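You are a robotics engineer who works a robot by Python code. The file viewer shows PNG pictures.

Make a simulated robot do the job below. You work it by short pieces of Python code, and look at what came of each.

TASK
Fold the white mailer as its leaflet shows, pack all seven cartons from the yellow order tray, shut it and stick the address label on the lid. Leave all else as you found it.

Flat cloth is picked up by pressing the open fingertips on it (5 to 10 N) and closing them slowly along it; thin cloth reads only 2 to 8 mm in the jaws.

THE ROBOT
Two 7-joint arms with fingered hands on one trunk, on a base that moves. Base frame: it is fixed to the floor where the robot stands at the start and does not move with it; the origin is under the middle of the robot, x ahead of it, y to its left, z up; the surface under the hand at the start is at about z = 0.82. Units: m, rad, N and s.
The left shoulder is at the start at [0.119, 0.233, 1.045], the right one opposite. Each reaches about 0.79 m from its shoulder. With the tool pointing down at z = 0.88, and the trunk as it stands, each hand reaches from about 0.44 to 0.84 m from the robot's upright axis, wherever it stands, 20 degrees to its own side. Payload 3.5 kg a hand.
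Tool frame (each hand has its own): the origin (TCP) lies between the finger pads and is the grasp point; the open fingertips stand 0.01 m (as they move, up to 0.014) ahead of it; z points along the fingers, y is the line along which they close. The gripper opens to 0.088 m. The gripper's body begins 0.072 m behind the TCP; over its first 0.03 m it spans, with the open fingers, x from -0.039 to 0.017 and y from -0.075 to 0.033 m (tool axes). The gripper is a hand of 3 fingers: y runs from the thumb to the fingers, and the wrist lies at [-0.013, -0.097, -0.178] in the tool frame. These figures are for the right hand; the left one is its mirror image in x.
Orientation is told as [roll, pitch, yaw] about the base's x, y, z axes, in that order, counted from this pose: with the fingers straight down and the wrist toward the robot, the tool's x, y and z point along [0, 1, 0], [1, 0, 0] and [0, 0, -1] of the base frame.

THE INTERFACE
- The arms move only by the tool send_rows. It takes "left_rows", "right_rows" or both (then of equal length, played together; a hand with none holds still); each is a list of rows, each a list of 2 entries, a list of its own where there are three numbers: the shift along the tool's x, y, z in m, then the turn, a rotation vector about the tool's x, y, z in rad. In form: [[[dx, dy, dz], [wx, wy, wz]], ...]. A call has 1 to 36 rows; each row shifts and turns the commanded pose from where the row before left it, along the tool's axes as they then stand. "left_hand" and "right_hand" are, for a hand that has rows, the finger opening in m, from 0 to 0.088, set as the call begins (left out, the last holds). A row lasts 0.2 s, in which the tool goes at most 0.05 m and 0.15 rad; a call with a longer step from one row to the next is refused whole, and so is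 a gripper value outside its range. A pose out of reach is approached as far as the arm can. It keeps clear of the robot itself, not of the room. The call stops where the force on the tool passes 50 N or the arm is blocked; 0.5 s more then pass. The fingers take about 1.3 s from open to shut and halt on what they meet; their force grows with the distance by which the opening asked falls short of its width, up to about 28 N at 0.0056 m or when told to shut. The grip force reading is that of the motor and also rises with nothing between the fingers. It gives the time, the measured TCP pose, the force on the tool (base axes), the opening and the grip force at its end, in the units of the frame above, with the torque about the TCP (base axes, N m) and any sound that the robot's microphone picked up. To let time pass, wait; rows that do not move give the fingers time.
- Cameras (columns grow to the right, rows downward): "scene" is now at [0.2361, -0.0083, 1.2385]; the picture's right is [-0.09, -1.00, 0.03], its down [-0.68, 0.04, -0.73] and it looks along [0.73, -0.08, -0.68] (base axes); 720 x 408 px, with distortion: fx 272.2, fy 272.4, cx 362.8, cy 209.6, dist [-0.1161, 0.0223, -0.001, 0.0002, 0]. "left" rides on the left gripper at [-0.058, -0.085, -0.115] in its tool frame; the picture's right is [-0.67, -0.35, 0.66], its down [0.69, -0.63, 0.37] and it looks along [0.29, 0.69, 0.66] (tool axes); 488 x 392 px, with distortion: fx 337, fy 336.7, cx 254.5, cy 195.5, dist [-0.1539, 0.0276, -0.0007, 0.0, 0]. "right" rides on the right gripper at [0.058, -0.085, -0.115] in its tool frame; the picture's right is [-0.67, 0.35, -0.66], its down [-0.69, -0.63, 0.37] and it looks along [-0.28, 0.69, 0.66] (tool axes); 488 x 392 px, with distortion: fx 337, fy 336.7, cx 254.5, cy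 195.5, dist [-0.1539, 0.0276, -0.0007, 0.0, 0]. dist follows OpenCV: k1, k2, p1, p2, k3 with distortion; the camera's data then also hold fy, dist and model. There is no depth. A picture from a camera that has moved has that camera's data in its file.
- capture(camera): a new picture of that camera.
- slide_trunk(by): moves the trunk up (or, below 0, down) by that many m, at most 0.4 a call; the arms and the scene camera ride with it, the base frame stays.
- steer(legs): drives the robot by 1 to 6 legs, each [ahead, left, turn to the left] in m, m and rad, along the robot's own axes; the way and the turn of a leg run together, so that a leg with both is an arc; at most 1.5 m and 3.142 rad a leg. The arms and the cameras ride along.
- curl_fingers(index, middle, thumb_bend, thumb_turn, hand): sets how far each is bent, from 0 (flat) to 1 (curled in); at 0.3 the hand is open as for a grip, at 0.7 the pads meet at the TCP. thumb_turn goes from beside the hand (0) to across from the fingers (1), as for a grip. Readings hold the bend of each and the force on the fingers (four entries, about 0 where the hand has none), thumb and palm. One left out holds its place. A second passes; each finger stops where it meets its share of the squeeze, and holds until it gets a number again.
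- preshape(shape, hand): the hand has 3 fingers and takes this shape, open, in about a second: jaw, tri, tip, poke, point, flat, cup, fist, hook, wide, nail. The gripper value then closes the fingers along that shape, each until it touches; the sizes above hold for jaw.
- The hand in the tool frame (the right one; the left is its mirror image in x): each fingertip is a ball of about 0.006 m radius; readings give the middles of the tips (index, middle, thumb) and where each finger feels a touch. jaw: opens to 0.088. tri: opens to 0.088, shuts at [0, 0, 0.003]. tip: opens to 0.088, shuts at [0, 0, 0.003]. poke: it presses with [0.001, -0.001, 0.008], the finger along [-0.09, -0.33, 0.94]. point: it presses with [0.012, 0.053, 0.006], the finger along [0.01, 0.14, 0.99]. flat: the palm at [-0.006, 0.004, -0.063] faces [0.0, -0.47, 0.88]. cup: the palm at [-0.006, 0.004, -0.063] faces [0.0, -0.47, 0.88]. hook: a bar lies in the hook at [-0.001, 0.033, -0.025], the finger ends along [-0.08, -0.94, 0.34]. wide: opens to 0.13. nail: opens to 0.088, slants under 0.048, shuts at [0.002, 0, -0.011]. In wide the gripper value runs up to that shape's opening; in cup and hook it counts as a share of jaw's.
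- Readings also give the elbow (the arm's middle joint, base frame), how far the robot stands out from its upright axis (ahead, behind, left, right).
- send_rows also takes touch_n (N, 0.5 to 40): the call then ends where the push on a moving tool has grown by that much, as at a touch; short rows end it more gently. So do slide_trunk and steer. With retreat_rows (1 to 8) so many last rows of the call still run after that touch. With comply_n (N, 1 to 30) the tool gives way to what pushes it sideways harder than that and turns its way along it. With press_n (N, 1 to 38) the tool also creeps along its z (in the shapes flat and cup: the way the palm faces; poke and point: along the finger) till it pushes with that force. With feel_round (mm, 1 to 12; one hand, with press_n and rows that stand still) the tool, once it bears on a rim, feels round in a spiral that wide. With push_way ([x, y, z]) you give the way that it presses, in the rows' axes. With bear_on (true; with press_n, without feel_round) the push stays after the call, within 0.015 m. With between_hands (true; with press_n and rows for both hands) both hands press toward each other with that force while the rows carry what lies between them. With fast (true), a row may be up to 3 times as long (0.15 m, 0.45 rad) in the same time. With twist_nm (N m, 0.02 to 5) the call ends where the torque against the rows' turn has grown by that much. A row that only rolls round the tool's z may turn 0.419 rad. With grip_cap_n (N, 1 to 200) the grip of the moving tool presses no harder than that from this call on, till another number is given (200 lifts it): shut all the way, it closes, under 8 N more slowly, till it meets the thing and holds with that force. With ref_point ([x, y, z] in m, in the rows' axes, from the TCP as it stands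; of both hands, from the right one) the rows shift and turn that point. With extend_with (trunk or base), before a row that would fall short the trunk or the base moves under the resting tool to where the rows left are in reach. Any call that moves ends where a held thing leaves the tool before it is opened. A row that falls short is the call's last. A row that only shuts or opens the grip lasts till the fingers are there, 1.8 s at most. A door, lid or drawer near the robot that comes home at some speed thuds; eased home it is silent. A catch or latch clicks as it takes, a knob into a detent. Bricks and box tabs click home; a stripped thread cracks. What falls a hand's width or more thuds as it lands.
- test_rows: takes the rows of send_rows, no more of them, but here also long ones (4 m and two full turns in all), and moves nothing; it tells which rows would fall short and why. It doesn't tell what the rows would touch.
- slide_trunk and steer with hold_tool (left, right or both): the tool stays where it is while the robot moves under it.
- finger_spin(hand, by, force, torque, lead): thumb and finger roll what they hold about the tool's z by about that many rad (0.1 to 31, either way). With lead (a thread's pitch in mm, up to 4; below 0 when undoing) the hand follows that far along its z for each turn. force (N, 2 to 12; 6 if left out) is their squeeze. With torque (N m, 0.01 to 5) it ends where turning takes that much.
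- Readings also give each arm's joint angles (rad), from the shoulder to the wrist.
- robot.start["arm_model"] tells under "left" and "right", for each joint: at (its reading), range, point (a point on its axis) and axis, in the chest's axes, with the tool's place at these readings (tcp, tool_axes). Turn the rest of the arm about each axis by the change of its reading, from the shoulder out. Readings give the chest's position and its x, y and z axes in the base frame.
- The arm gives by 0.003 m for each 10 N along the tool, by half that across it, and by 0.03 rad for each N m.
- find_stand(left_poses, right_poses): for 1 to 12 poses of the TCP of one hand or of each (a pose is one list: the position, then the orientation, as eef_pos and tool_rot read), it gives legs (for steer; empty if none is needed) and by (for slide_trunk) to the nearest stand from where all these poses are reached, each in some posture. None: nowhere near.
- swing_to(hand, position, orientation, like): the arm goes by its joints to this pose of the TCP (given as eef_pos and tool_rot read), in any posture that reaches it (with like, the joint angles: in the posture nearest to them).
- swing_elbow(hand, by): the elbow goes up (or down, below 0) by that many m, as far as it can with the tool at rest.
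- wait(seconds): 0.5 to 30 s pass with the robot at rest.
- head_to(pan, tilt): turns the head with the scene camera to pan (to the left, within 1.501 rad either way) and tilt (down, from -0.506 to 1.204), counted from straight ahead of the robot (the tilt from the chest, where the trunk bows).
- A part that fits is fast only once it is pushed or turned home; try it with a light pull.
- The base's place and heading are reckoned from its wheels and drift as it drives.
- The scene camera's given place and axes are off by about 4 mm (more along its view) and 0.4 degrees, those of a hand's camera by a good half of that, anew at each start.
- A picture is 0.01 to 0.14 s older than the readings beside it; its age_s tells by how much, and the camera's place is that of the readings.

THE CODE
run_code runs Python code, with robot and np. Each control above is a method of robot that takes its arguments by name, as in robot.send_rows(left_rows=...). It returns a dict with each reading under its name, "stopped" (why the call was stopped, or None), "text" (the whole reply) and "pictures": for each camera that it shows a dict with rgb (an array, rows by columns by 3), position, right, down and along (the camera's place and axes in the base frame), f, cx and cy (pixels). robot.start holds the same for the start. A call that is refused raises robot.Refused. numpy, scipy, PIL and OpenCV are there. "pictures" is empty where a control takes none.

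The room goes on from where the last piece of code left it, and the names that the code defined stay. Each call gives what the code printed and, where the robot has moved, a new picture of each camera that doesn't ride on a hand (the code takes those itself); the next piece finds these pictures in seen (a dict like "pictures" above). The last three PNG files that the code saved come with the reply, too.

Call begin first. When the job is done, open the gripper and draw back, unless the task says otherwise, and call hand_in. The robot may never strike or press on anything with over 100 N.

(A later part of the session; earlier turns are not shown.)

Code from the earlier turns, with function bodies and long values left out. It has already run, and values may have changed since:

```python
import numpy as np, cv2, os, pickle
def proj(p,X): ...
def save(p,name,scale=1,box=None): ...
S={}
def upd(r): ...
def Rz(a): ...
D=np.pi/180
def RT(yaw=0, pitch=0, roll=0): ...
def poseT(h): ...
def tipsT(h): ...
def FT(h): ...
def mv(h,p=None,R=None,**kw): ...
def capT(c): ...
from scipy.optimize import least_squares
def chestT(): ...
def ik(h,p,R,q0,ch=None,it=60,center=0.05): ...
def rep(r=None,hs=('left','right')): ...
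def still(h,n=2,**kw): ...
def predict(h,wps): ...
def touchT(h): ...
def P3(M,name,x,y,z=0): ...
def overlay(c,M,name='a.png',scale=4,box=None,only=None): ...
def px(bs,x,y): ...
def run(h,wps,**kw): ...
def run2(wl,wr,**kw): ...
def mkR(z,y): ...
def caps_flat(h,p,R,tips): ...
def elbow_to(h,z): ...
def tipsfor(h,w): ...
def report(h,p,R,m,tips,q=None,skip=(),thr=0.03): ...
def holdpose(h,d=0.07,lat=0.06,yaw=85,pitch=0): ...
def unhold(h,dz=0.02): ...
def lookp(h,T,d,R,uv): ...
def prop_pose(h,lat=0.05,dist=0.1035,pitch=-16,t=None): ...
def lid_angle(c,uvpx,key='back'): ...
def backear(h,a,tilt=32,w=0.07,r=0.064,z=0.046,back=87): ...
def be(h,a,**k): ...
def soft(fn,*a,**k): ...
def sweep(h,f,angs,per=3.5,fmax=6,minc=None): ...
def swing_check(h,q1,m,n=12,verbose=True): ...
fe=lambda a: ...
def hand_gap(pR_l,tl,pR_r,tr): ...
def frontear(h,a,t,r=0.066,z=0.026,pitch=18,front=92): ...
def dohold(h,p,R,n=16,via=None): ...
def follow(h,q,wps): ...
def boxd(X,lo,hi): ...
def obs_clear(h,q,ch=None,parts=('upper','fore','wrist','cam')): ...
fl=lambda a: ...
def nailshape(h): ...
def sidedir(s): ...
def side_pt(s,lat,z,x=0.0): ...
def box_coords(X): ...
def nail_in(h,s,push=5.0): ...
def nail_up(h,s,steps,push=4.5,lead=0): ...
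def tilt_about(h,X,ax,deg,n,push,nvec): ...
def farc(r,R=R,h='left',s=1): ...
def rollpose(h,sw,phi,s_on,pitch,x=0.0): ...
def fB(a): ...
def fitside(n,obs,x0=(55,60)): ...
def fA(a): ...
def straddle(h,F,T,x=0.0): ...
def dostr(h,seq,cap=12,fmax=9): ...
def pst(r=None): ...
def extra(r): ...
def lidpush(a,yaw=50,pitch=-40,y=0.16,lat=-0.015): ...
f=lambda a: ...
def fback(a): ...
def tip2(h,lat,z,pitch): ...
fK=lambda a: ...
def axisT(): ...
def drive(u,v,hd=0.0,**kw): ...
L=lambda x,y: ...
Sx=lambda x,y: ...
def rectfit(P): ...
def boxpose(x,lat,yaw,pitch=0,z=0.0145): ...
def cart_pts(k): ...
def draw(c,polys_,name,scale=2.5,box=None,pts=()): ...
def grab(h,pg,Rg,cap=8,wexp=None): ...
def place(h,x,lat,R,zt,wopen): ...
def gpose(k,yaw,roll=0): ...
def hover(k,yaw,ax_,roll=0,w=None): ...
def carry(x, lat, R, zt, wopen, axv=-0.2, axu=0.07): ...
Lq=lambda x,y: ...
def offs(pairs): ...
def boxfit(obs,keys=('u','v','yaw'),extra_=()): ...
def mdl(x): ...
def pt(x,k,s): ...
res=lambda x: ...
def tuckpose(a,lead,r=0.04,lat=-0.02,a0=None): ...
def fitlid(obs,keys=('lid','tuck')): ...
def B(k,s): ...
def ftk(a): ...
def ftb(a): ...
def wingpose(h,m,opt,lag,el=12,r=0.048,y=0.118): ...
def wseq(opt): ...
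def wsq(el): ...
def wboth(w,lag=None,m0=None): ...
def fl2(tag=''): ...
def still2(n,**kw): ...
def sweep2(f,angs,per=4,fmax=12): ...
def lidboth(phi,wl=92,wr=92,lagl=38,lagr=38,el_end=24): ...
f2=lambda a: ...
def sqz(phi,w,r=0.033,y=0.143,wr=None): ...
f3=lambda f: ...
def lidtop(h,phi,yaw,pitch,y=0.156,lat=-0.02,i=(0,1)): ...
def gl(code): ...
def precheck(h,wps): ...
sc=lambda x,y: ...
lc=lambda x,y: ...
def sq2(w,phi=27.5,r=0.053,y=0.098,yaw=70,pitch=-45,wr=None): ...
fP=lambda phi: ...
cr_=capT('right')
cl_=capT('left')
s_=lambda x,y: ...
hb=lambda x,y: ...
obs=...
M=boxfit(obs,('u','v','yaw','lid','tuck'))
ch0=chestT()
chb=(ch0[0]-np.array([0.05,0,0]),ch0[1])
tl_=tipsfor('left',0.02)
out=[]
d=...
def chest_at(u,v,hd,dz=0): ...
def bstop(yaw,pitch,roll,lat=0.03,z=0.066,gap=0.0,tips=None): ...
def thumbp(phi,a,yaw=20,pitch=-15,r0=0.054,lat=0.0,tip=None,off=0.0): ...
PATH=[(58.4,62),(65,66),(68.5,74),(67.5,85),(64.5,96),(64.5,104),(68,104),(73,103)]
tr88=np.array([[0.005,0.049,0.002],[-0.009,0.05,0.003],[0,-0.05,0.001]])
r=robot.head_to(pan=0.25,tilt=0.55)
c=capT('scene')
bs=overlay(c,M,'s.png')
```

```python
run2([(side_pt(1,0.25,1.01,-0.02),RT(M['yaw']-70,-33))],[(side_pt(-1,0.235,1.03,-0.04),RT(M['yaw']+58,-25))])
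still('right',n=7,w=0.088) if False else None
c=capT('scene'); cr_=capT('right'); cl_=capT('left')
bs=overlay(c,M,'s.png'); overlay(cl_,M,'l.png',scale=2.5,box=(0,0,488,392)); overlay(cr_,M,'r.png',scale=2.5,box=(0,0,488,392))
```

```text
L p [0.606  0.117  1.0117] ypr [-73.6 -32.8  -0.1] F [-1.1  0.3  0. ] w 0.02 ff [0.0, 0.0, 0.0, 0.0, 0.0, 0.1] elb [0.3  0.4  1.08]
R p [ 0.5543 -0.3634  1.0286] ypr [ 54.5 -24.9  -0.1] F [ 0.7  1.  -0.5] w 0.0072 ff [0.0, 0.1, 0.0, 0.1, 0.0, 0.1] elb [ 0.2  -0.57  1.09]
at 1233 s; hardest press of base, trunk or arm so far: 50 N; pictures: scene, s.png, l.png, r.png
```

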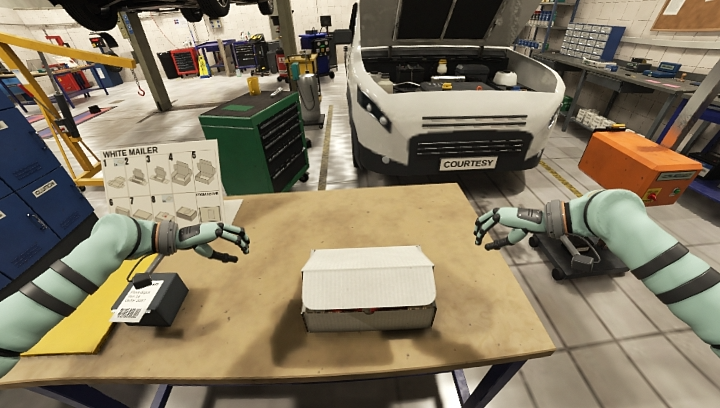

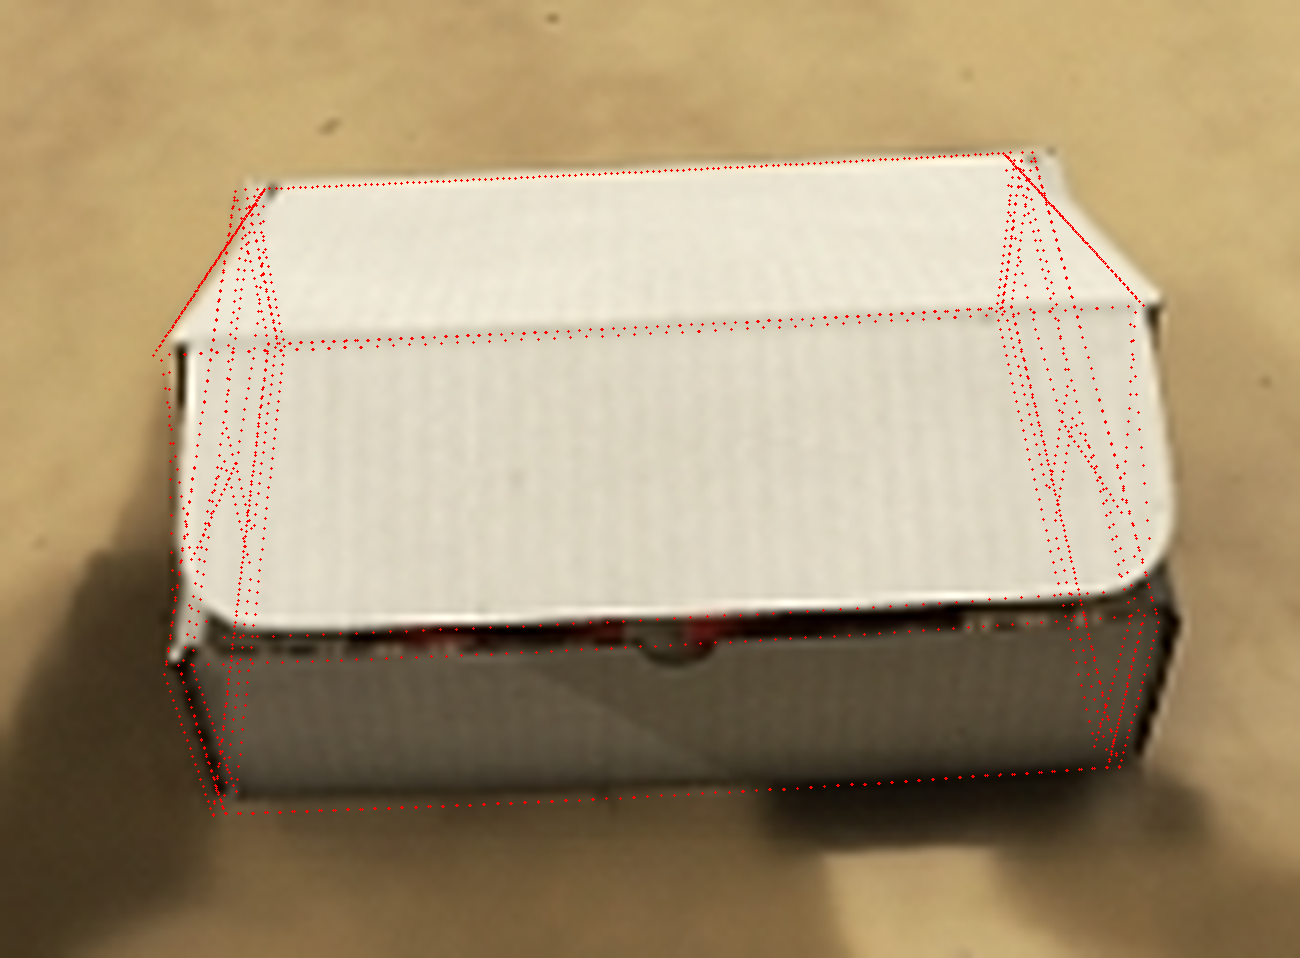

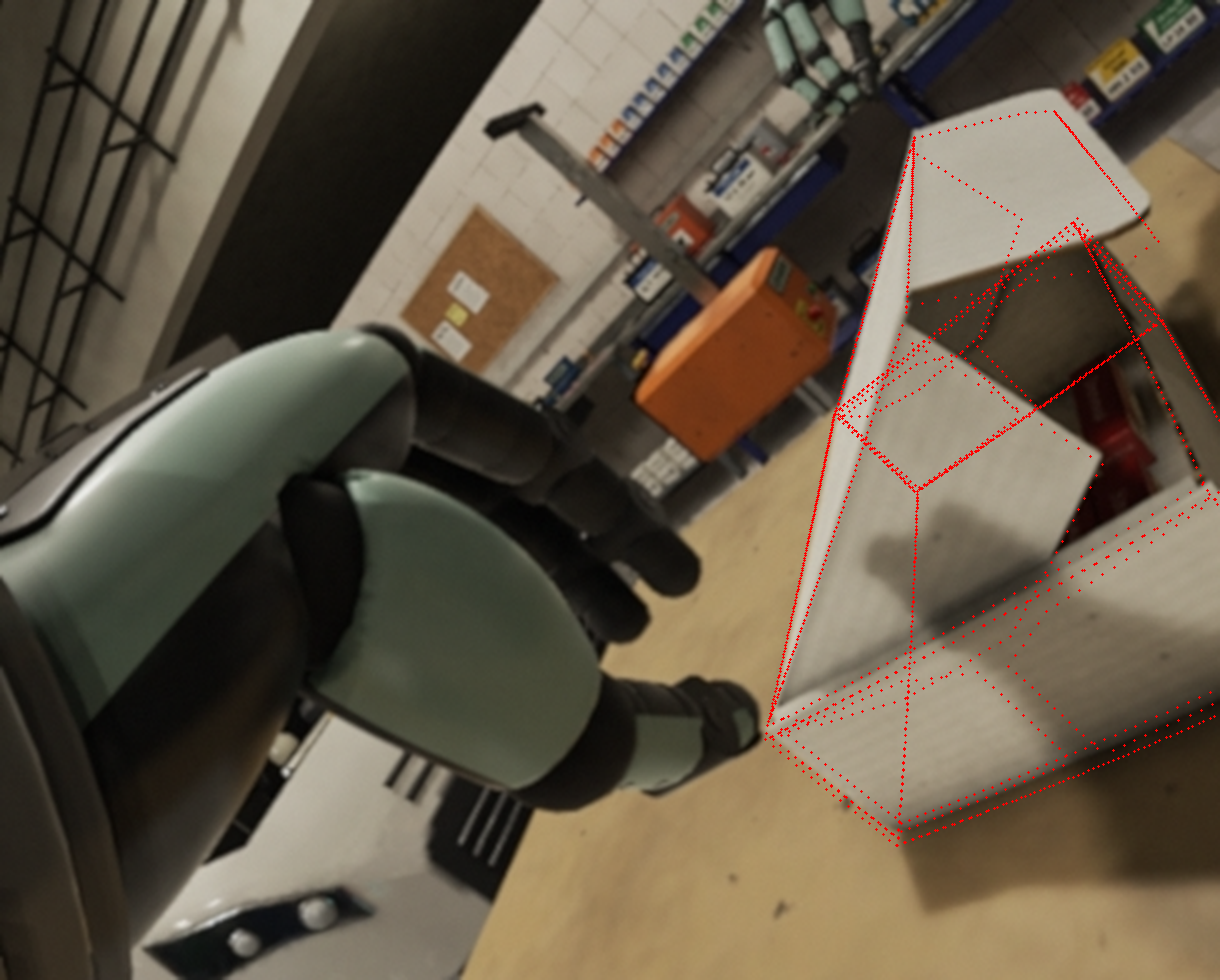

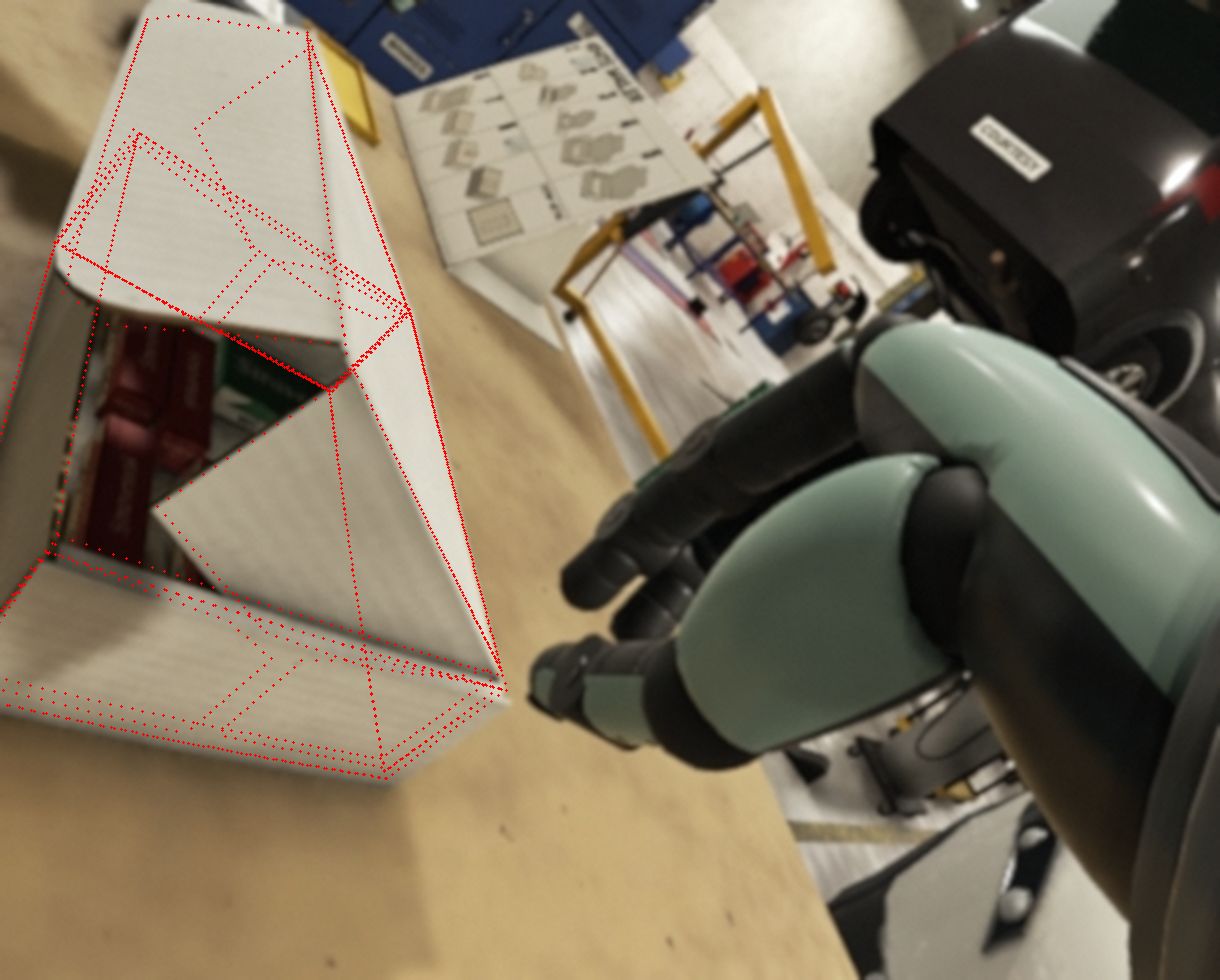

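```python
obs=[(c,'base',B('tf',1),s_(169,658)),(c,'base',B('tf',-1),s_(1180,618)),(c,'base',B('tb',1),s_(246,183)),(c,'base',B('tb',-1),s_(1055,150)),
     (c,'lid',(0.18,0.127,-0.001),s_(171,342)),(c,'lid',(0.18,-0.127,-0.001),s_(1162,298)),(c,'tuck',(0.07,0.0,-0.001),s_(678,614)),
     (cl_,'lid',(0.18,0.127,-0.001),hb(906,296)),(cl_,'lid',(0.18,-0.127,-0.001),hb(914,131)),(cl_,'base',B('tb',1),hb(768,735)),(cl_,'base',B('bb',1),hb(900,838)),(cl_,'base',B('tf',1),hb(1213,487)),
     (cl_,'tuck',(0.045,0.122,-0.001),hb(1068,240)),
     (cr_,'lid',(0.18,-0.127,-0.001),hb(343,343)),(cr_,'lid',(0.18,0.127,-0.001),hb(310,29)),(cr_,'base',B('tb',-1),hb(509,701)),(cr_,'base',B('bb',-1),hb(385,783)),(cr_,'base',B('tf',-1),hb(50,560))]
print(proj(cl_,P3(M,'tuck',0.045,0.122,0))*2.5,proj(cl_,P3(M,'tuck',0.045,-0.122,0))*2.5)
obs=[o for o in obs if not(o[0] is cl_ and o[1]=='tuck')]
M=boxfit(obs,('u','v','yaw','lid','tuck'))
for tk in (57,60,63):
    print(tk,[ (proj(cl_,P3(dict(M,tuck=tk),'tuck',0.07,y,-0.0015))*2.5).round(0) for y in(-0.1,0.1)],(proj(cr_,P3(dict(M,tuck=tk),'tuck',0.07,-0.1,-0.0015))*2.5).round(0))
def thumbp(phi,a,yaw=22,r0=0.053,lat=0.0,tip=None,off=0.0):
    m=dict(M,lid=phi,tuck=a); dl=(phi+a)-119; r=r0-0.006*0.58*dl*D
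    X=P3(m,'tuck',r,lat,-0.0075-off); R_=RT(M['yaw']+yaw,-15-0.42*dl)
    tip=np.array(S['right_fingertips'][2]) if tip is None else tip
    return X-R_@tip,R_,m
PATH=[(58.4,60),(65,65),(68.5,74),(67.5,85),(64.5,96),(64.5,104),(68,104),(72.5,103)]
q_=np.array(S['right_joint angles'])
for ph,a in PATH:
    p_,R_,m=thumbp(ph,a,tip=tr88[2]); q_,e_,mg=ik('right',p_,R_,q_,center=0)
    wr=p_+R_@np.array([-0.013,-0.097,-0.178])
    print(ph,a,q_.round(2),round(mg,2),'wrist r',round(np.hypot(*(wr[:2]-axisT()[:2])),3),report('right',p_,R_,m,tr88,thr=0.02))
p_,R_=bstop(-80,0,-8); print(p_,report('left',p_,R_,M,np.array(S['left_fingertips']),thr=0.03),predict('left',[(p_+[0.03,0,0.08],R_),(p_,R_)]))
```

```text
[1072.2489  273.4764] [999.729  117.2336]
{'u': np.float64(0.6085), 'v': np.float64(-0.1363), 'yaw': np.float64(-3.7204), 'lid': np.float64(58.2892), 'tuck': np.float64(55.1843)} [ 0.2  2.2 -0.9  0.7 -0.6  0.7 -1.3  0.1 -1.   1.3 -0.7  0.7 -0.1 -0.  -1.   2.8 -0.4  0.6 -1.7 -0.6 -0.7 -0.9  1.4 -0.9  2.   4.5 -0.7  0.8 -0.  -1.4 -0.2
 -0.6 -4.1 -1. ]
57 [array([1051.,   93.]), array([1144.,  198.])] [ 64. 247.]
60 [array([1053.,  100.]), array([1146.,  210.])] [ 63. 260.]
63 [array([1055.,  107.]), array([1148.,  222.])] [ 63. 272.]
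58.4 60 [ 1.21  0.33 -1.01  1.87  0.94 -1.58  1.39] 0.64 wrist r 0.354 {'idx': (0.018, 'lid'), 'tht': (0.003, 'tuck')}
65 65 [ 1.12  0.34 -1.06  1.92  0.75 -1.48  1.39] 0.59 wrist r 0.338 {'idx': (0.015, 'lid'), 'mid': (0.017, 'lid'), 'tht': (0.002, 'tuck')}
68.5 74 [ 1.05  0.36 -1.1   1.93  0.55 -1.38  1.4 ] 0.58 wrist r 0.33 {'idx': (0.015, 'lid'), 'mid': (0.016, 'lid'), 'tht': (0.002, 'tuck')}
67.5 85 [ 1.02  0.37 -1.11  1.93  0.43 -1.3   1.4 ] 0.58 wrist r 0.33 {'idx': (0.018, 'lid'), 'thb': (0.017, 'tuck'), 'tht': (0.002, 'tuck')}
64.5 96 [ 1.02  0.37 -1.11  1.92  0.36 -1.24  1.41] 0.59 wrist r 0.334 {'thb': (0.014, 'tuck'), 'tht': (0.001, 'tuck')}
64.5 104 [ 1.    0.38 -1.12  1.91  0.25 -1.18  1.42] 0.61 wrist r 0.334 {'thb': (0.011, 'tuck'), 'tht': (0.001, 'tuck')}
68 104 [ 0.96  0.38 -1.13  1.9   0.17 -1.14  1.43] 0.61 wrist r 0.33 {'thb': (0.009, 'tuck'), 'tht': (0.001, 'tuck')}
72.5 103 [ 0.92  0.38 -1.15  1.89  0.08 -1.1   1.45] 0.62 wrist r 0.326 {'thb': (0.008, 'tuck'), 'tht': (0.0, 'front')}
[ 0.7121 -0.1298  0.8905] {'idx': (0.002, 'back'), 'mid': (0.016, 'back'), 'thb': (0.013, 'back'), 'tht': (0.0, 'back')} {'elb': array([0.5 , 0.13, 1.09]), 'zmin': np.float64(1.091), 'margin': 0.38, 'err': np.float64(0.0), 'q': array([ 1.18,  0.65, -0.86,  0.86,  2.12, -1.37, -0.46])}
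at 1233 s; hardest press of base, trunk or arm so far: 50 N; pictures: none, as the robot has not moved
```

```python
M['tuck']=56.5
pb,Rb=bstop(-80,0,-8,lat=0.012,gap=0.002)
mv('left',np.array([0.72,0.02,1.04]),RT(M['yaw']-78,-8,-5),quiet=True)
mv('left',pb+[0.02,0,0.09],Rb,quiet=True)
mv('left',pb+[0.015,0,0.0],Rb,step=0.02,quiet=True)
mv('left',pb,Rb,step=0.005)
mv('right',np.array([0.53,-0.30,1.07]),RT(M['yaw']+35,-15),w=0.088,quiet=True)
still('right',n=5)
print(S['right_fingertips'])
p_,R_,m=thumbp(58.3,56.5)
mv('right',p_+[0,0,0.05],R_,quiet=True)
mv('right',p_+[-0.004,0,0.010],R_,step=0.01)
print(tipsT('right'),box_coords(tipsT('right')[2]))
c=capT('scene'); cr_=capT('right'); cl_=capT('left')
bs=overlay(c,M,'s.png'); save(cl_,'l.png',2); overlay(cr_,M,'r.png',scale=2.5,box=(0,0,488,392))
```

```text
L p [ 0.7122 -0.1487  0.8909] ypr [-83.7   0.   -7.9] F [-0.9 -0.5  1.3] w 0.02 ff [0.0, 0.0, 0.0, 0.0, 0.0, 0.0] elb [0.5  0.13 1.09]
[[0.0051, 0.0468, 0.0026], [-0.0093, 0.05, 0.0028], [-0.0004, -0.05, 0.0013]]
R p [ 0.541  -0.1124  1.0043] ypr [ 18.3 -12.9   0. ] F [-0.2 -0.7  0. ] w 0.0818 ff [0.0, 0.0, 0.0, 0.0, 0.1, 0.1] elb [ 0.32 -0.44  1.12]
[[ 0.5842 -0.0926  1.0125]
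 [ 0.5908 -0.1057  1.0128]
 [ 0.4951 -0.128   0.9918]] [-0.1136  0.001   0.17  ]
at 1246 s; hardest press of base, trunk or arm so far: 50 N; pictures: scene, s.png, l.png, r.png
```

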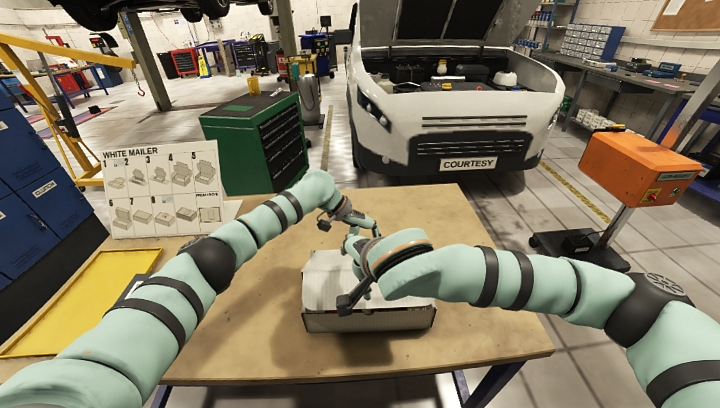

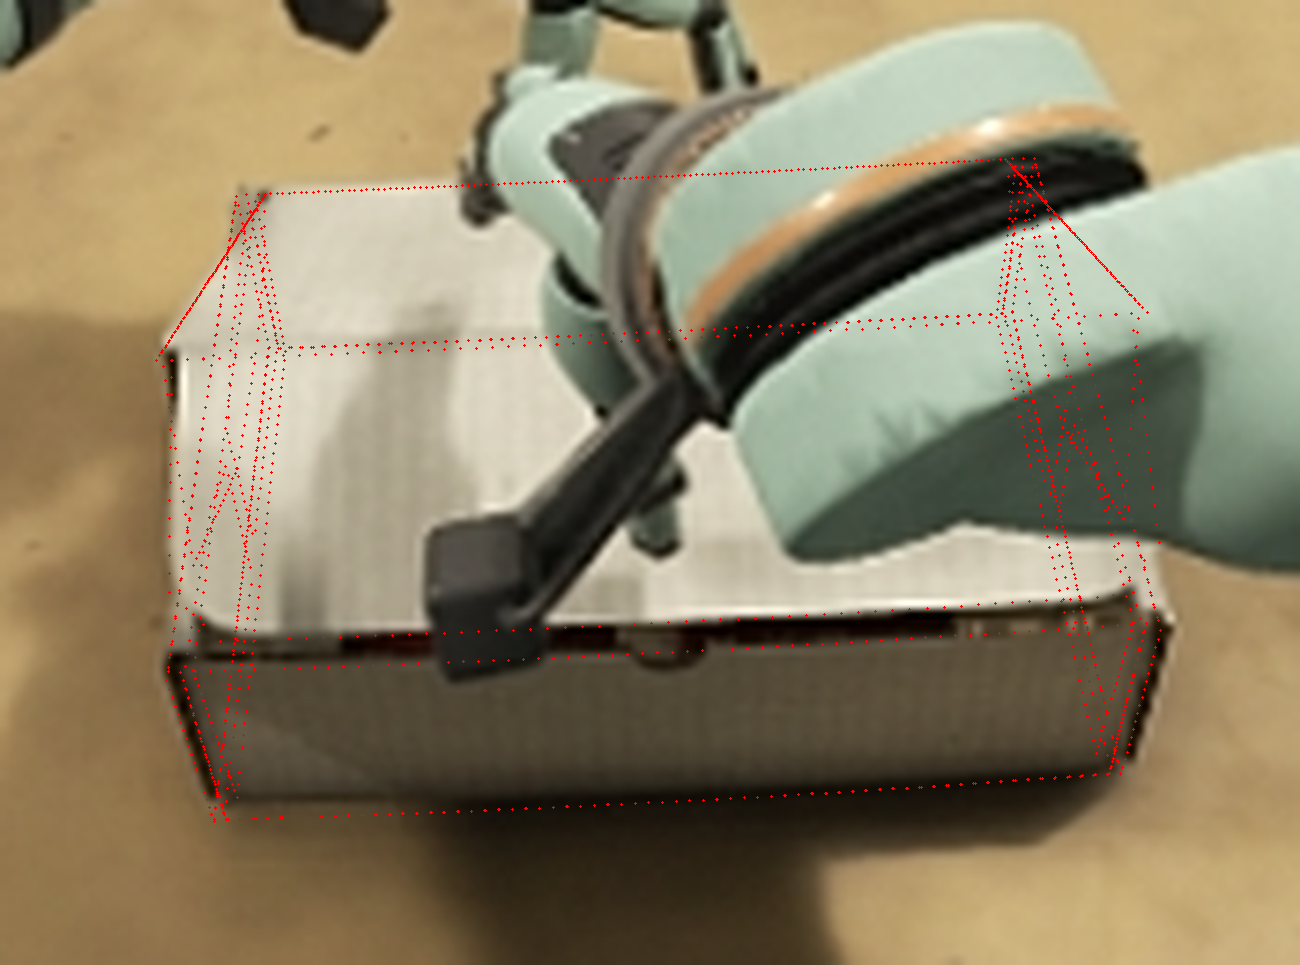

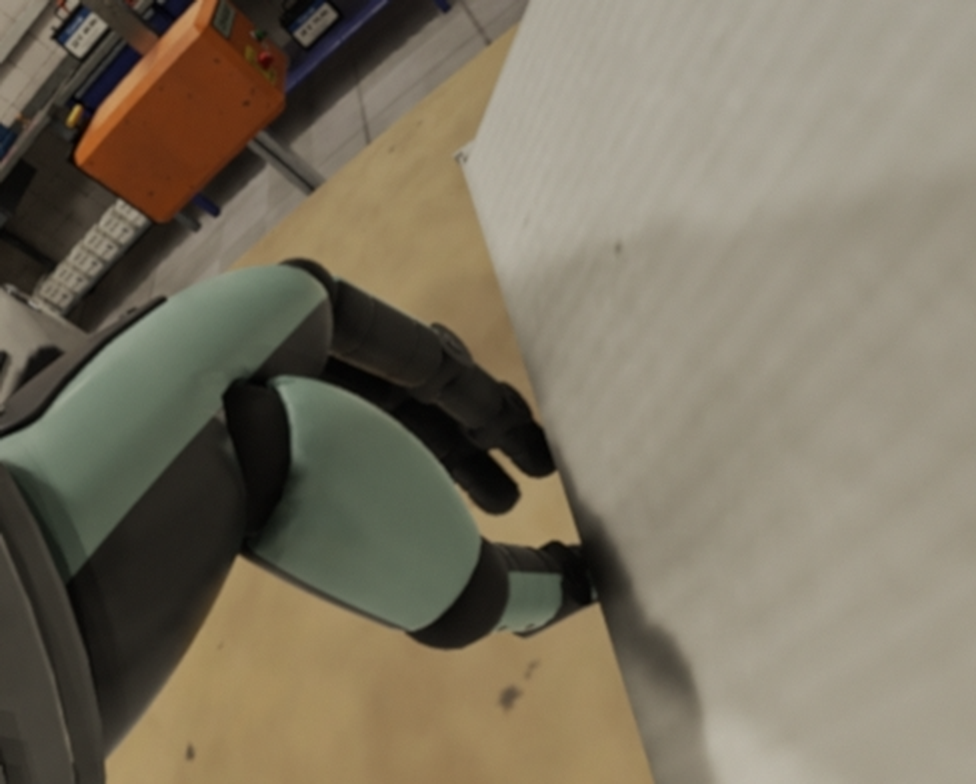

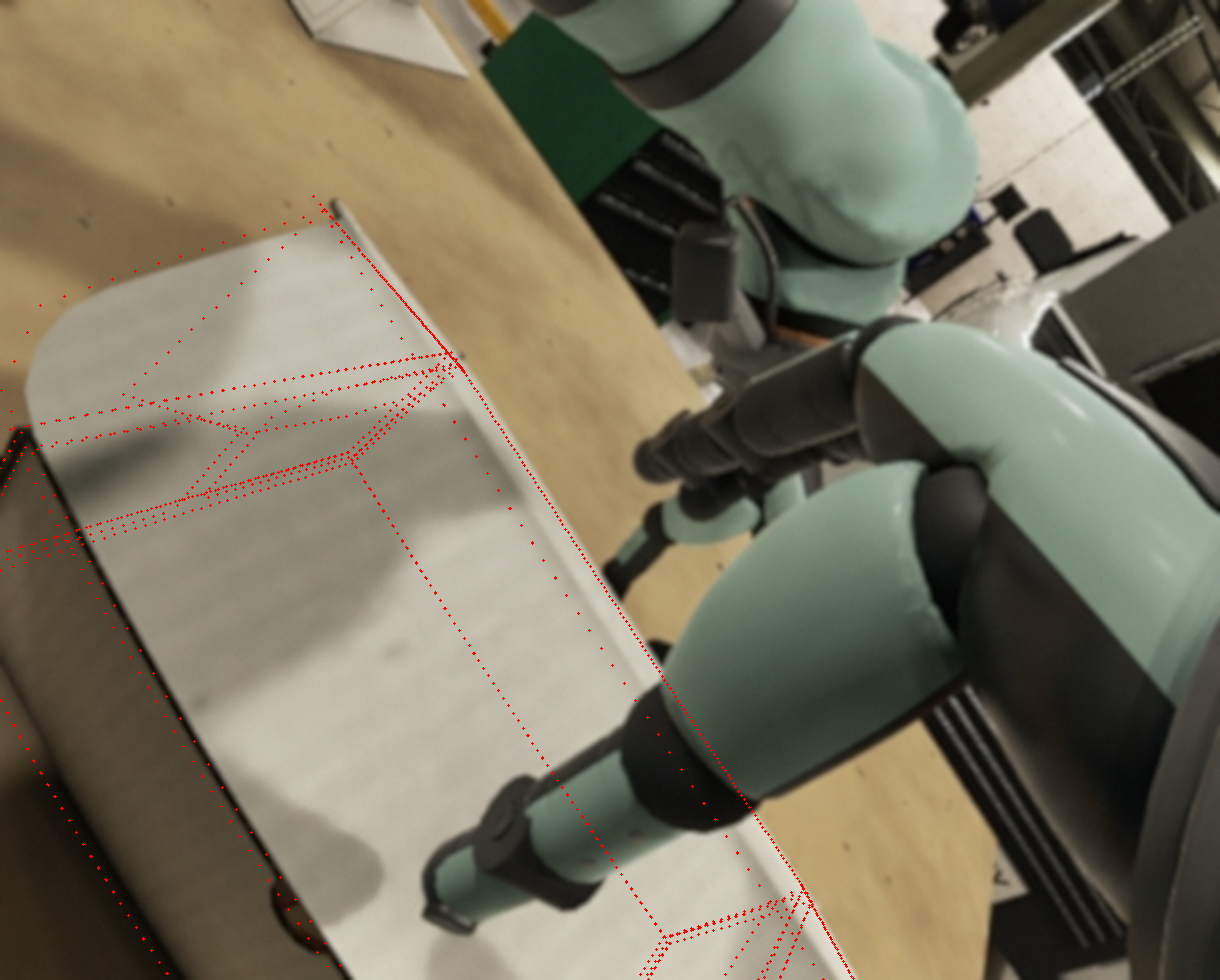

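```python
def tpath(pts,per=2.0,fmax=9,**kw):
    for (f0,a0),(f1,a1) in zip(pts[:-1],pts[1:]):
        n=max(2,int(max(abs(a1-a0),2*abs(f1-f0))/per)); W=[thumbp(f0+(f1-f0)*t,a0+(a1-a0)*t,**kw)[:2] for t in np.linspace(0,1,n+1)[1:]]
        def do():
            i=int(np.argmin([np.linalg.norm(w[0]-poseT('right')[0]) for w in W])) if do.k else 0; do.k+=1
            return run('right',W[i:],quiet=True)
        do.k=0; r=soft(do)
        t=touchT('right')
        print((f1,a1),'R',FT('right').round(1),S['right_finger forces'],'thumb',box_coords(tipsT('right')[2]).round(4),'L',FT('left').round(1),S['left_finger forces'],extra(r))
        if max(S['right_finger forces'])>fmax: print('halt force'); return
tpath([(55.5,56.5),(58.3,56.5),(64,61),(68,67),(70,75),(67.5,86)])
m=dict(M,lid=67.5,tuck=86)
c=capT('scene'); cr_=capT('right')
bs=overlay(c,m,'s.png'); overlay(cr_,m,'r.png',scale=2.5,box=(0,0,488,392))
```

```text
(58.3, 56.5) R [-0.1 -0.8 -0.1] [0.0, 0.0, 0.1, 0.1, 0.0, 0.0] thumb [-0.1103 -0.0005  0.1615] L [-0.2  0.2 -0.3] [0.0, 0.0, 0.0, 0.0, 0.1, 0.1] []
(64, 61) R [-0.4 -1.2  0.2] [0.0, 0.0, 0.0, 0.0, 1.0, 0.0] thumb [-0.1149 -0.0007  0.1365] L [-0.3  0.5 -0.3] [0.1, 0.0, 0.1, 0.1, 0.0, 0.0] []
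(68, 67) R [-1.8 -0.3  0.5] [0.1, 0.0, 0.0, 0.1, 1.8, 0.0] thumb [-0.1132  0.0034  0.1202] L [-0.1 -0.   0.2] [0.0, 0.1, 0.1, 0.1, 0.1, 0.0] []
(70, 75) R [-3.3  0.4  0.9] [0.1, 0.0, 0.1, 0.0, 2.4, 0.0] thumb [-0.1097  0.0011  0.1065] L [-0.7  0.2 -0.1] [0.1, 0.0, 0.1, 0.1, 0.3, 0.0] []
(67.5, 86) R [-3.7  1.3  0.2] [0.1, 0.0, 0.0, 0.0, 3.4, 0.0] thumb [-0.1028 -0.0019  0.1086] L [2.  0.2 0.2] [0.3, 0.0, 0.0, 0.1, 1.2, 0.0] []
at 1254 s; hardest press of base, trunk or arm so far: 50 N; pictures: scene, s.png, r.png
```

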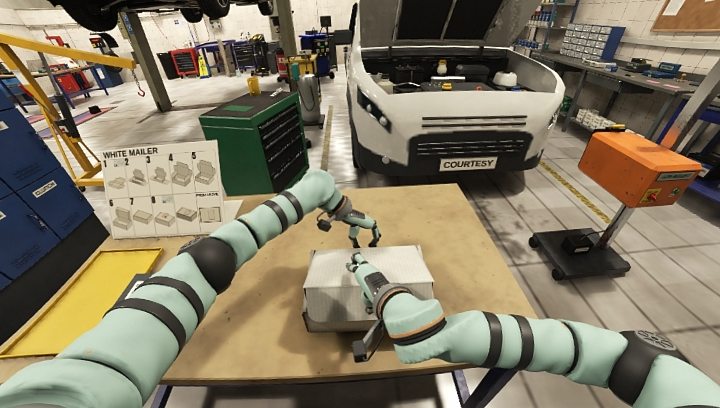

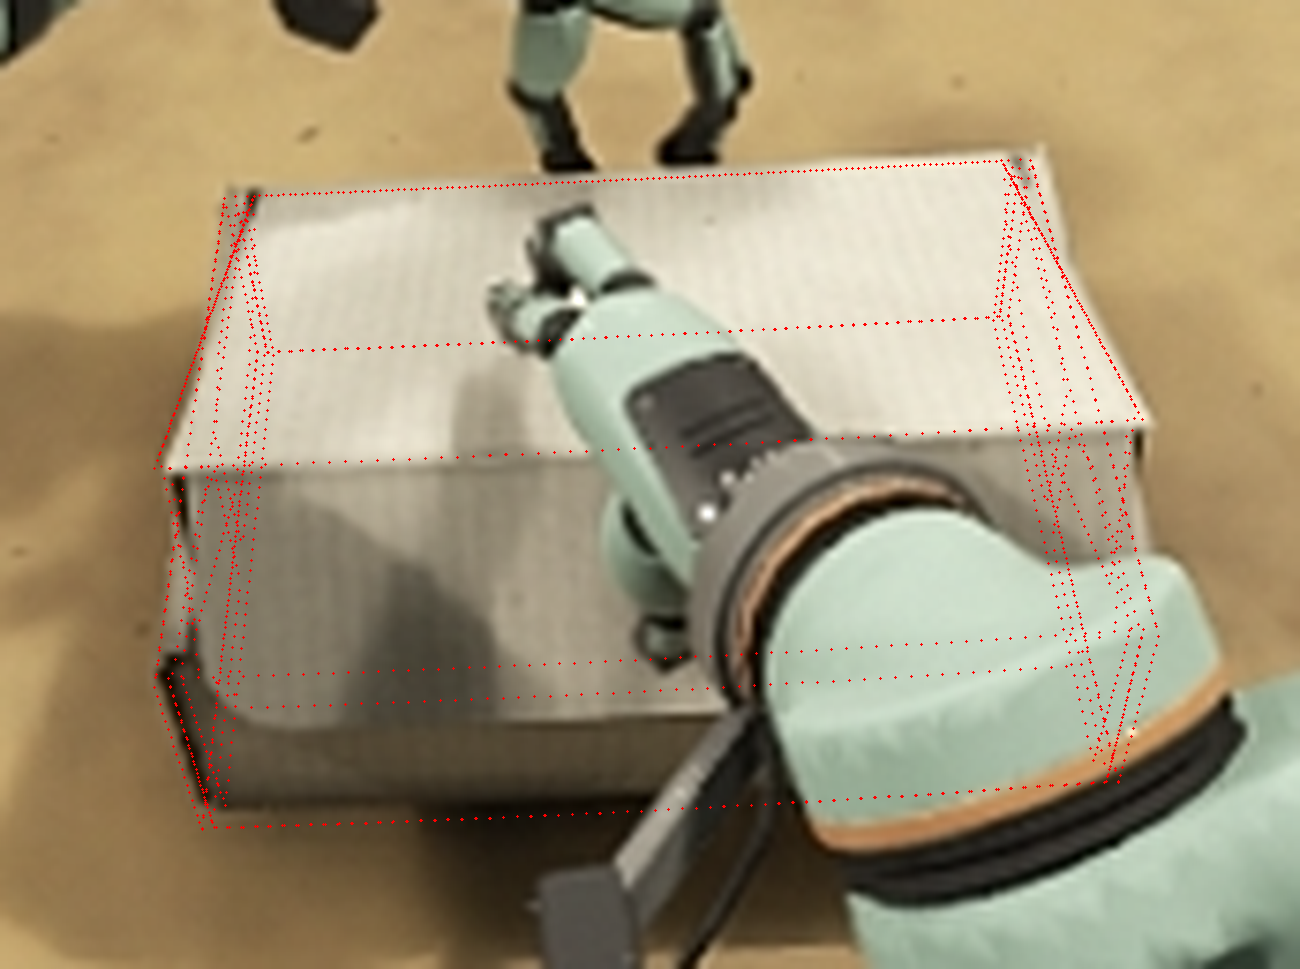

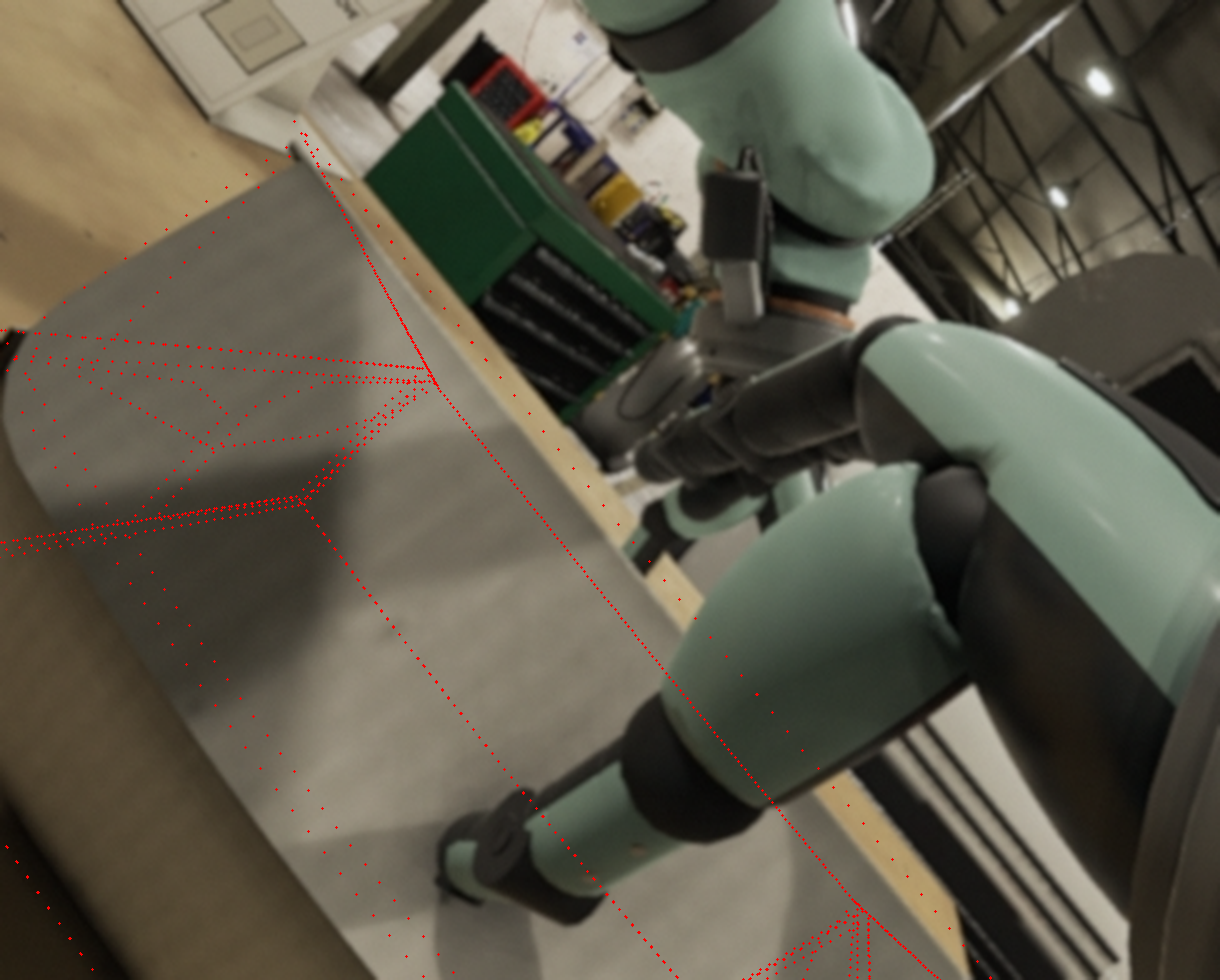

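```python
def fit2(pts,lines,m0,keys=('u','v','yaw','lid','tuck')):
    def mk(x): return dict(m0,**dict(zip(keys,x)))
    def res(x):
        m=mk(x); o=[proj(cc,P3(m,pn,*xyz))-np.array(uv) for cc,pn,xyz,uv in pts]
        for cc,pn,(xx,zz),(y0,y1),uv in lines:
            Q=np.array([proj(cc,P3(m,pn,xx,y,zz)) for y in np.linspace(y0,y1,9)]); i=min(int(np.argmin(np.linalg.norm(Q-np.array(uv),axis=1))),7)
            t=Q[i+1]-Q[i]; t/=np.linalg.norm(t); d=np.array(uv)-Q[i]; o.append([t[0]*d[1]-t[1]*d[0]])
        return np.concatenate(o)
    r=least_squares(res,[m0[k] for k in keys],x_scale=[0.01 if k in('u','v') else 1 for k in keys]); print(dict(zip(keys,r.x.round(4).tolist())),res(r.x).round(1)); return mk(r.x)
s_=lambda x,y: px(bs,x,y)
pts=[(c,'base',B('tb',1),s_(227,188)),(c,'base',B('tb',-1),s_(1043,146)),(c,'base',B('tf',1),s_(160,662)),(c,'lid',(0.18,0.127,-0.001),s_(163,471)),(c,'lid',(0.18,-0.127,-0.001),s_(1155,425)),
     (cr_,'lid',(0.18,0.127,-0.001),hb(292,143)),(cr_,'base',B('tf',1),hb(10,330))]
lines=[(c,'tuck',(0.07,-0.0015),(-0.1,0.1),s_(500,722)),(cr_,'tuck',(0.07,-0.0015),(-0.02,0.1),hb(190,728)),(cr_,'tuck',(0.07,-0.0015),(-0.02,0.1),hb(375,978)),(cr_,'tuck',(0.07,-0.0015),(-0.02,0.1),hb(60,545))]
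m1=fit2(pts,lines,dict(M,lid=68,tuck=82))
def inpanel(m,pn,X):
    o=P3(m,pn,0,0,0); return np.array([(X-o)@(P3(m,pn,*e)-o) for e in np.eye(3)])
print('thumb in tuck',inpanel(m1,'tuck',tipsT('right')[2]).round(4),[inpanel(m1,'tuck',t).round(4) for t in touchT('right') if t is not None])
print('tip in base',inpanel(m1,'base',P3(m1,'tuck',0.07,0,0)).round(4), 'L tips',[inpanel(m1,'base',t).round(4) for t in tipsT('left')])
```

```text
{'u': 0.6123, 'v': -0.1387, 'yaw': -3.8948, 'lid': 69.2736, 'tuck': 72.7712} [ 0.3 -0.4 -0.6  0.4 -0.2  1.3  0.2  0.1 -1.1  0.   0.   0.6 -0.3  0.   0.9  1.1 -0.2 -1.4]
thumb in tuck [ 0.0492 -0.0001 -0.0025] [array([ 0.0496, -0.0018,  0.0014])]
tip in base [-0.1178 -0.      0.0908] L tips [array([ 0.0974, -0.0167,  0.0674]), array([ 0.1113, -0.0161,  0.0649]), array([0.0975, 0.0158, 0.0655])]
at 1254 s; hardest press of base, trunk or arm so far: 50 N; pictures: none, as the robot has not moved
```

```python
def fit3(pts,lines,m0,keys=('u','v','yaw','lid','tuck','TL'),thumb=None):
    def mk(x): return dict(m0,**dict(zip(keys,x)))
    def res(x):
        m=mk(x); o=[proj(cc,P3(m,pn,*xyz))-np.array(uv) for cc,pn,xyz,uv in pts]
        for cc,pn,(xx,zz),(y0,y1),uv in lines:
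            if xx is None: xx=m['TL']
            Q=np.array([proj(cc,P3(m,pn,xx,y,zz)) for y in np.linspace(y0,y1,9)]); i=min(int(np.argmin(np.linalg.norm(Q-np.array(uv),axis=1))),7)
            t=Q[i+1]-Q[i]; t/=np.linalg.norm(t); d=np.array(uv)-Q[i]; o.append([t[0]*d[1]-t[1]*d[0]])
        if thumb is not None: o.append([(inpanel(m,'tuck',thumb)[2]+0.0072)/0.0007])
        return np.concatenate(o)
    r=least_squares(res,[m0[k] for k in keys],x_scale=[0.01 if k in('u','v','TL') else 1 for k in keys]); print(dict(zip(keys,r.x.round(4).tolist())),res(r.x).round(1)); return mk(r.x)
lines=[(l[0],l[1],(None,l[2][1]),l[3],l[4]) for l in lines]
m1=fit3(pts,lines,dict(M,lid=68,tuck=80,TL=0.07),thumb=tipsT('right')[2])
print('thumb in tuck',inpanel(m1,'tuck',tipsT('right')[2]).round(4))
print('tip in base',inpanel(m1,'base',P3(m1,'tuck',m1['TL'],0,0)).round(4), 'L tips',[inpanel(m1,'base',t).round(4) for t in tipsT('left')])
overlay(cr_,m1,'r.png',scale=2.5,box=(0,0,488,392)); bs=overlay(c,m1,'s.png')
```

```text
{'u': 0.6125, 'v': -0.1386, 'yaw': -3.8355, 'lid': 69.2374, 'tuck': 78.1319, 'TL': 0.0713} [ 0.3 -0.4 -0.7  0.3 -0.2  1.3  0.2 -0.  -1.1 -0.1  0.3  0.4 -0.2  0.   0.   1.3 -0.1 -1.2  0. ]
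thumb in tuck [ 0.0489 -0.0001 -0.0072]
tip in base [-0.1133  0.      0.086 ] L tips [array([ 0.0972, -0.0169,  0.0674]), array([ 0.1111, -0.0163,  0.0649]), array([0.0974, 0.0156, 0.0655])]
at 1254 s; hardest press of base, trunk or arm so far: 50 N; pictures: r.png, s.png
```

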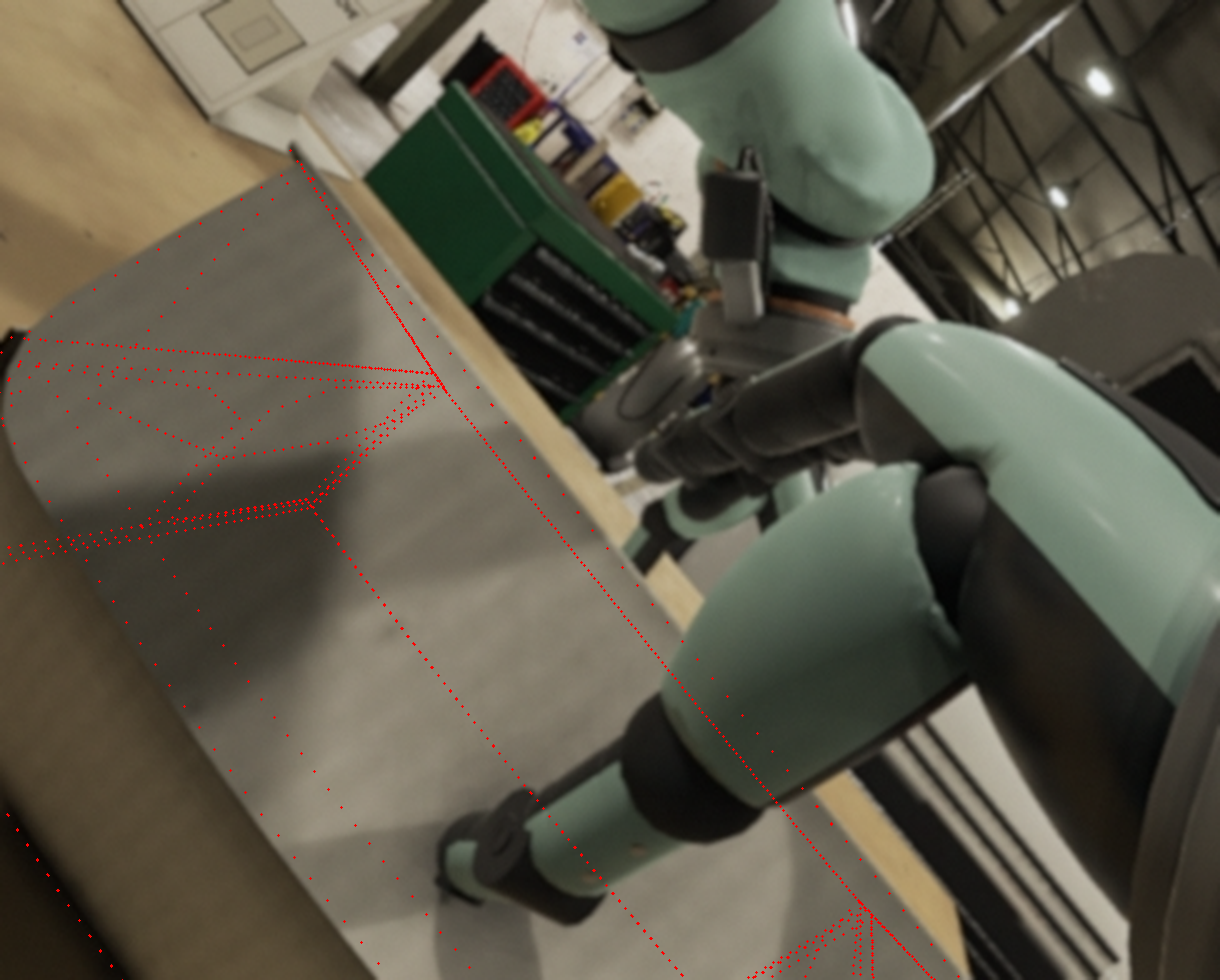

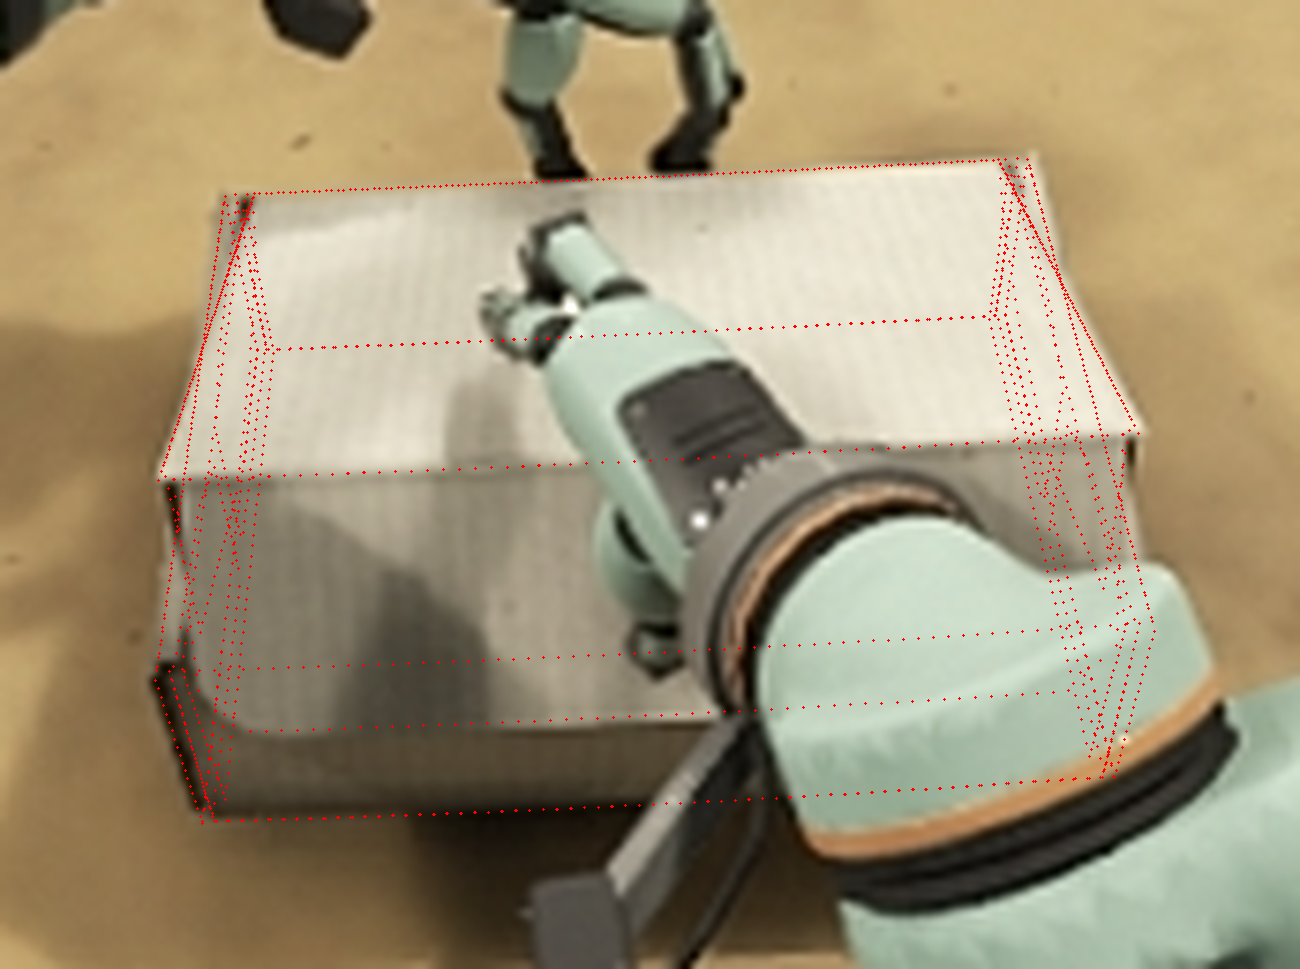

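```python
for k in('u','v','yaw'): M[k]=m1[k]
tpath([(69.2,78.2),(66.5,87),(63.5,96),(63.5,104)],r0=0.050)
m=dict(M,lid=63.5,tuck=104)
c=capT('scene'); cr_=capT('right')
bs=overlay(c,m,'s.png'); overlay(cr_,m,'r.png',scale=2.5,box=(0,0,488,392))
print(inpanel(m,'tuck',tipsT('right')[2]).round(4),[inpanel(M,'base',t).round(4) for t in tipsT('left')])
```

```text
(66.5, 87) R [-3.8 -0.   2.2] [0.0, 0.0, 0.1, 0.0, 4.0, 0.0] thumb [-0.1014  0.0011  0.1136] L [ 1.9 -0.   0. ] [0.4, 0.0, 0.0, 0.0, 1.5, 0.0] []
(63.5, 96) R [-2.7  2.4  1.4] [0.0, 0.0, 0.0, 0.0, 3.8, 0.0] thumb [-0.0929  0.0003  0.12  ] L [ 2.5 -1.   0.6] [0.5, 0.0, 0.1, 0.0, 1.6, 0.0] []
(63.5, 104) R [-5.7  1.9  1. ] [0.1, 0.0, 0.1, 0.0, 4.7, 0.0] thumb [-0.0818 -0.0022  0.1174] L [ 2.5 -1.   1.1] [0.9, 0.0, 0.0, 0.0, 1.9, 0.1] []
[ 0.0467 -0.0022 -0.0046] [array([ 0.0973, -0.0169,  0.0676]), array([ 0.1101, -0.0155,  0.0649]), array([0.0979, 0.0128, 0.0674])]
at 1260 s; hardest press of base, trunk or arm so far: 50 N; pictures: scene, s.png, r.png
```

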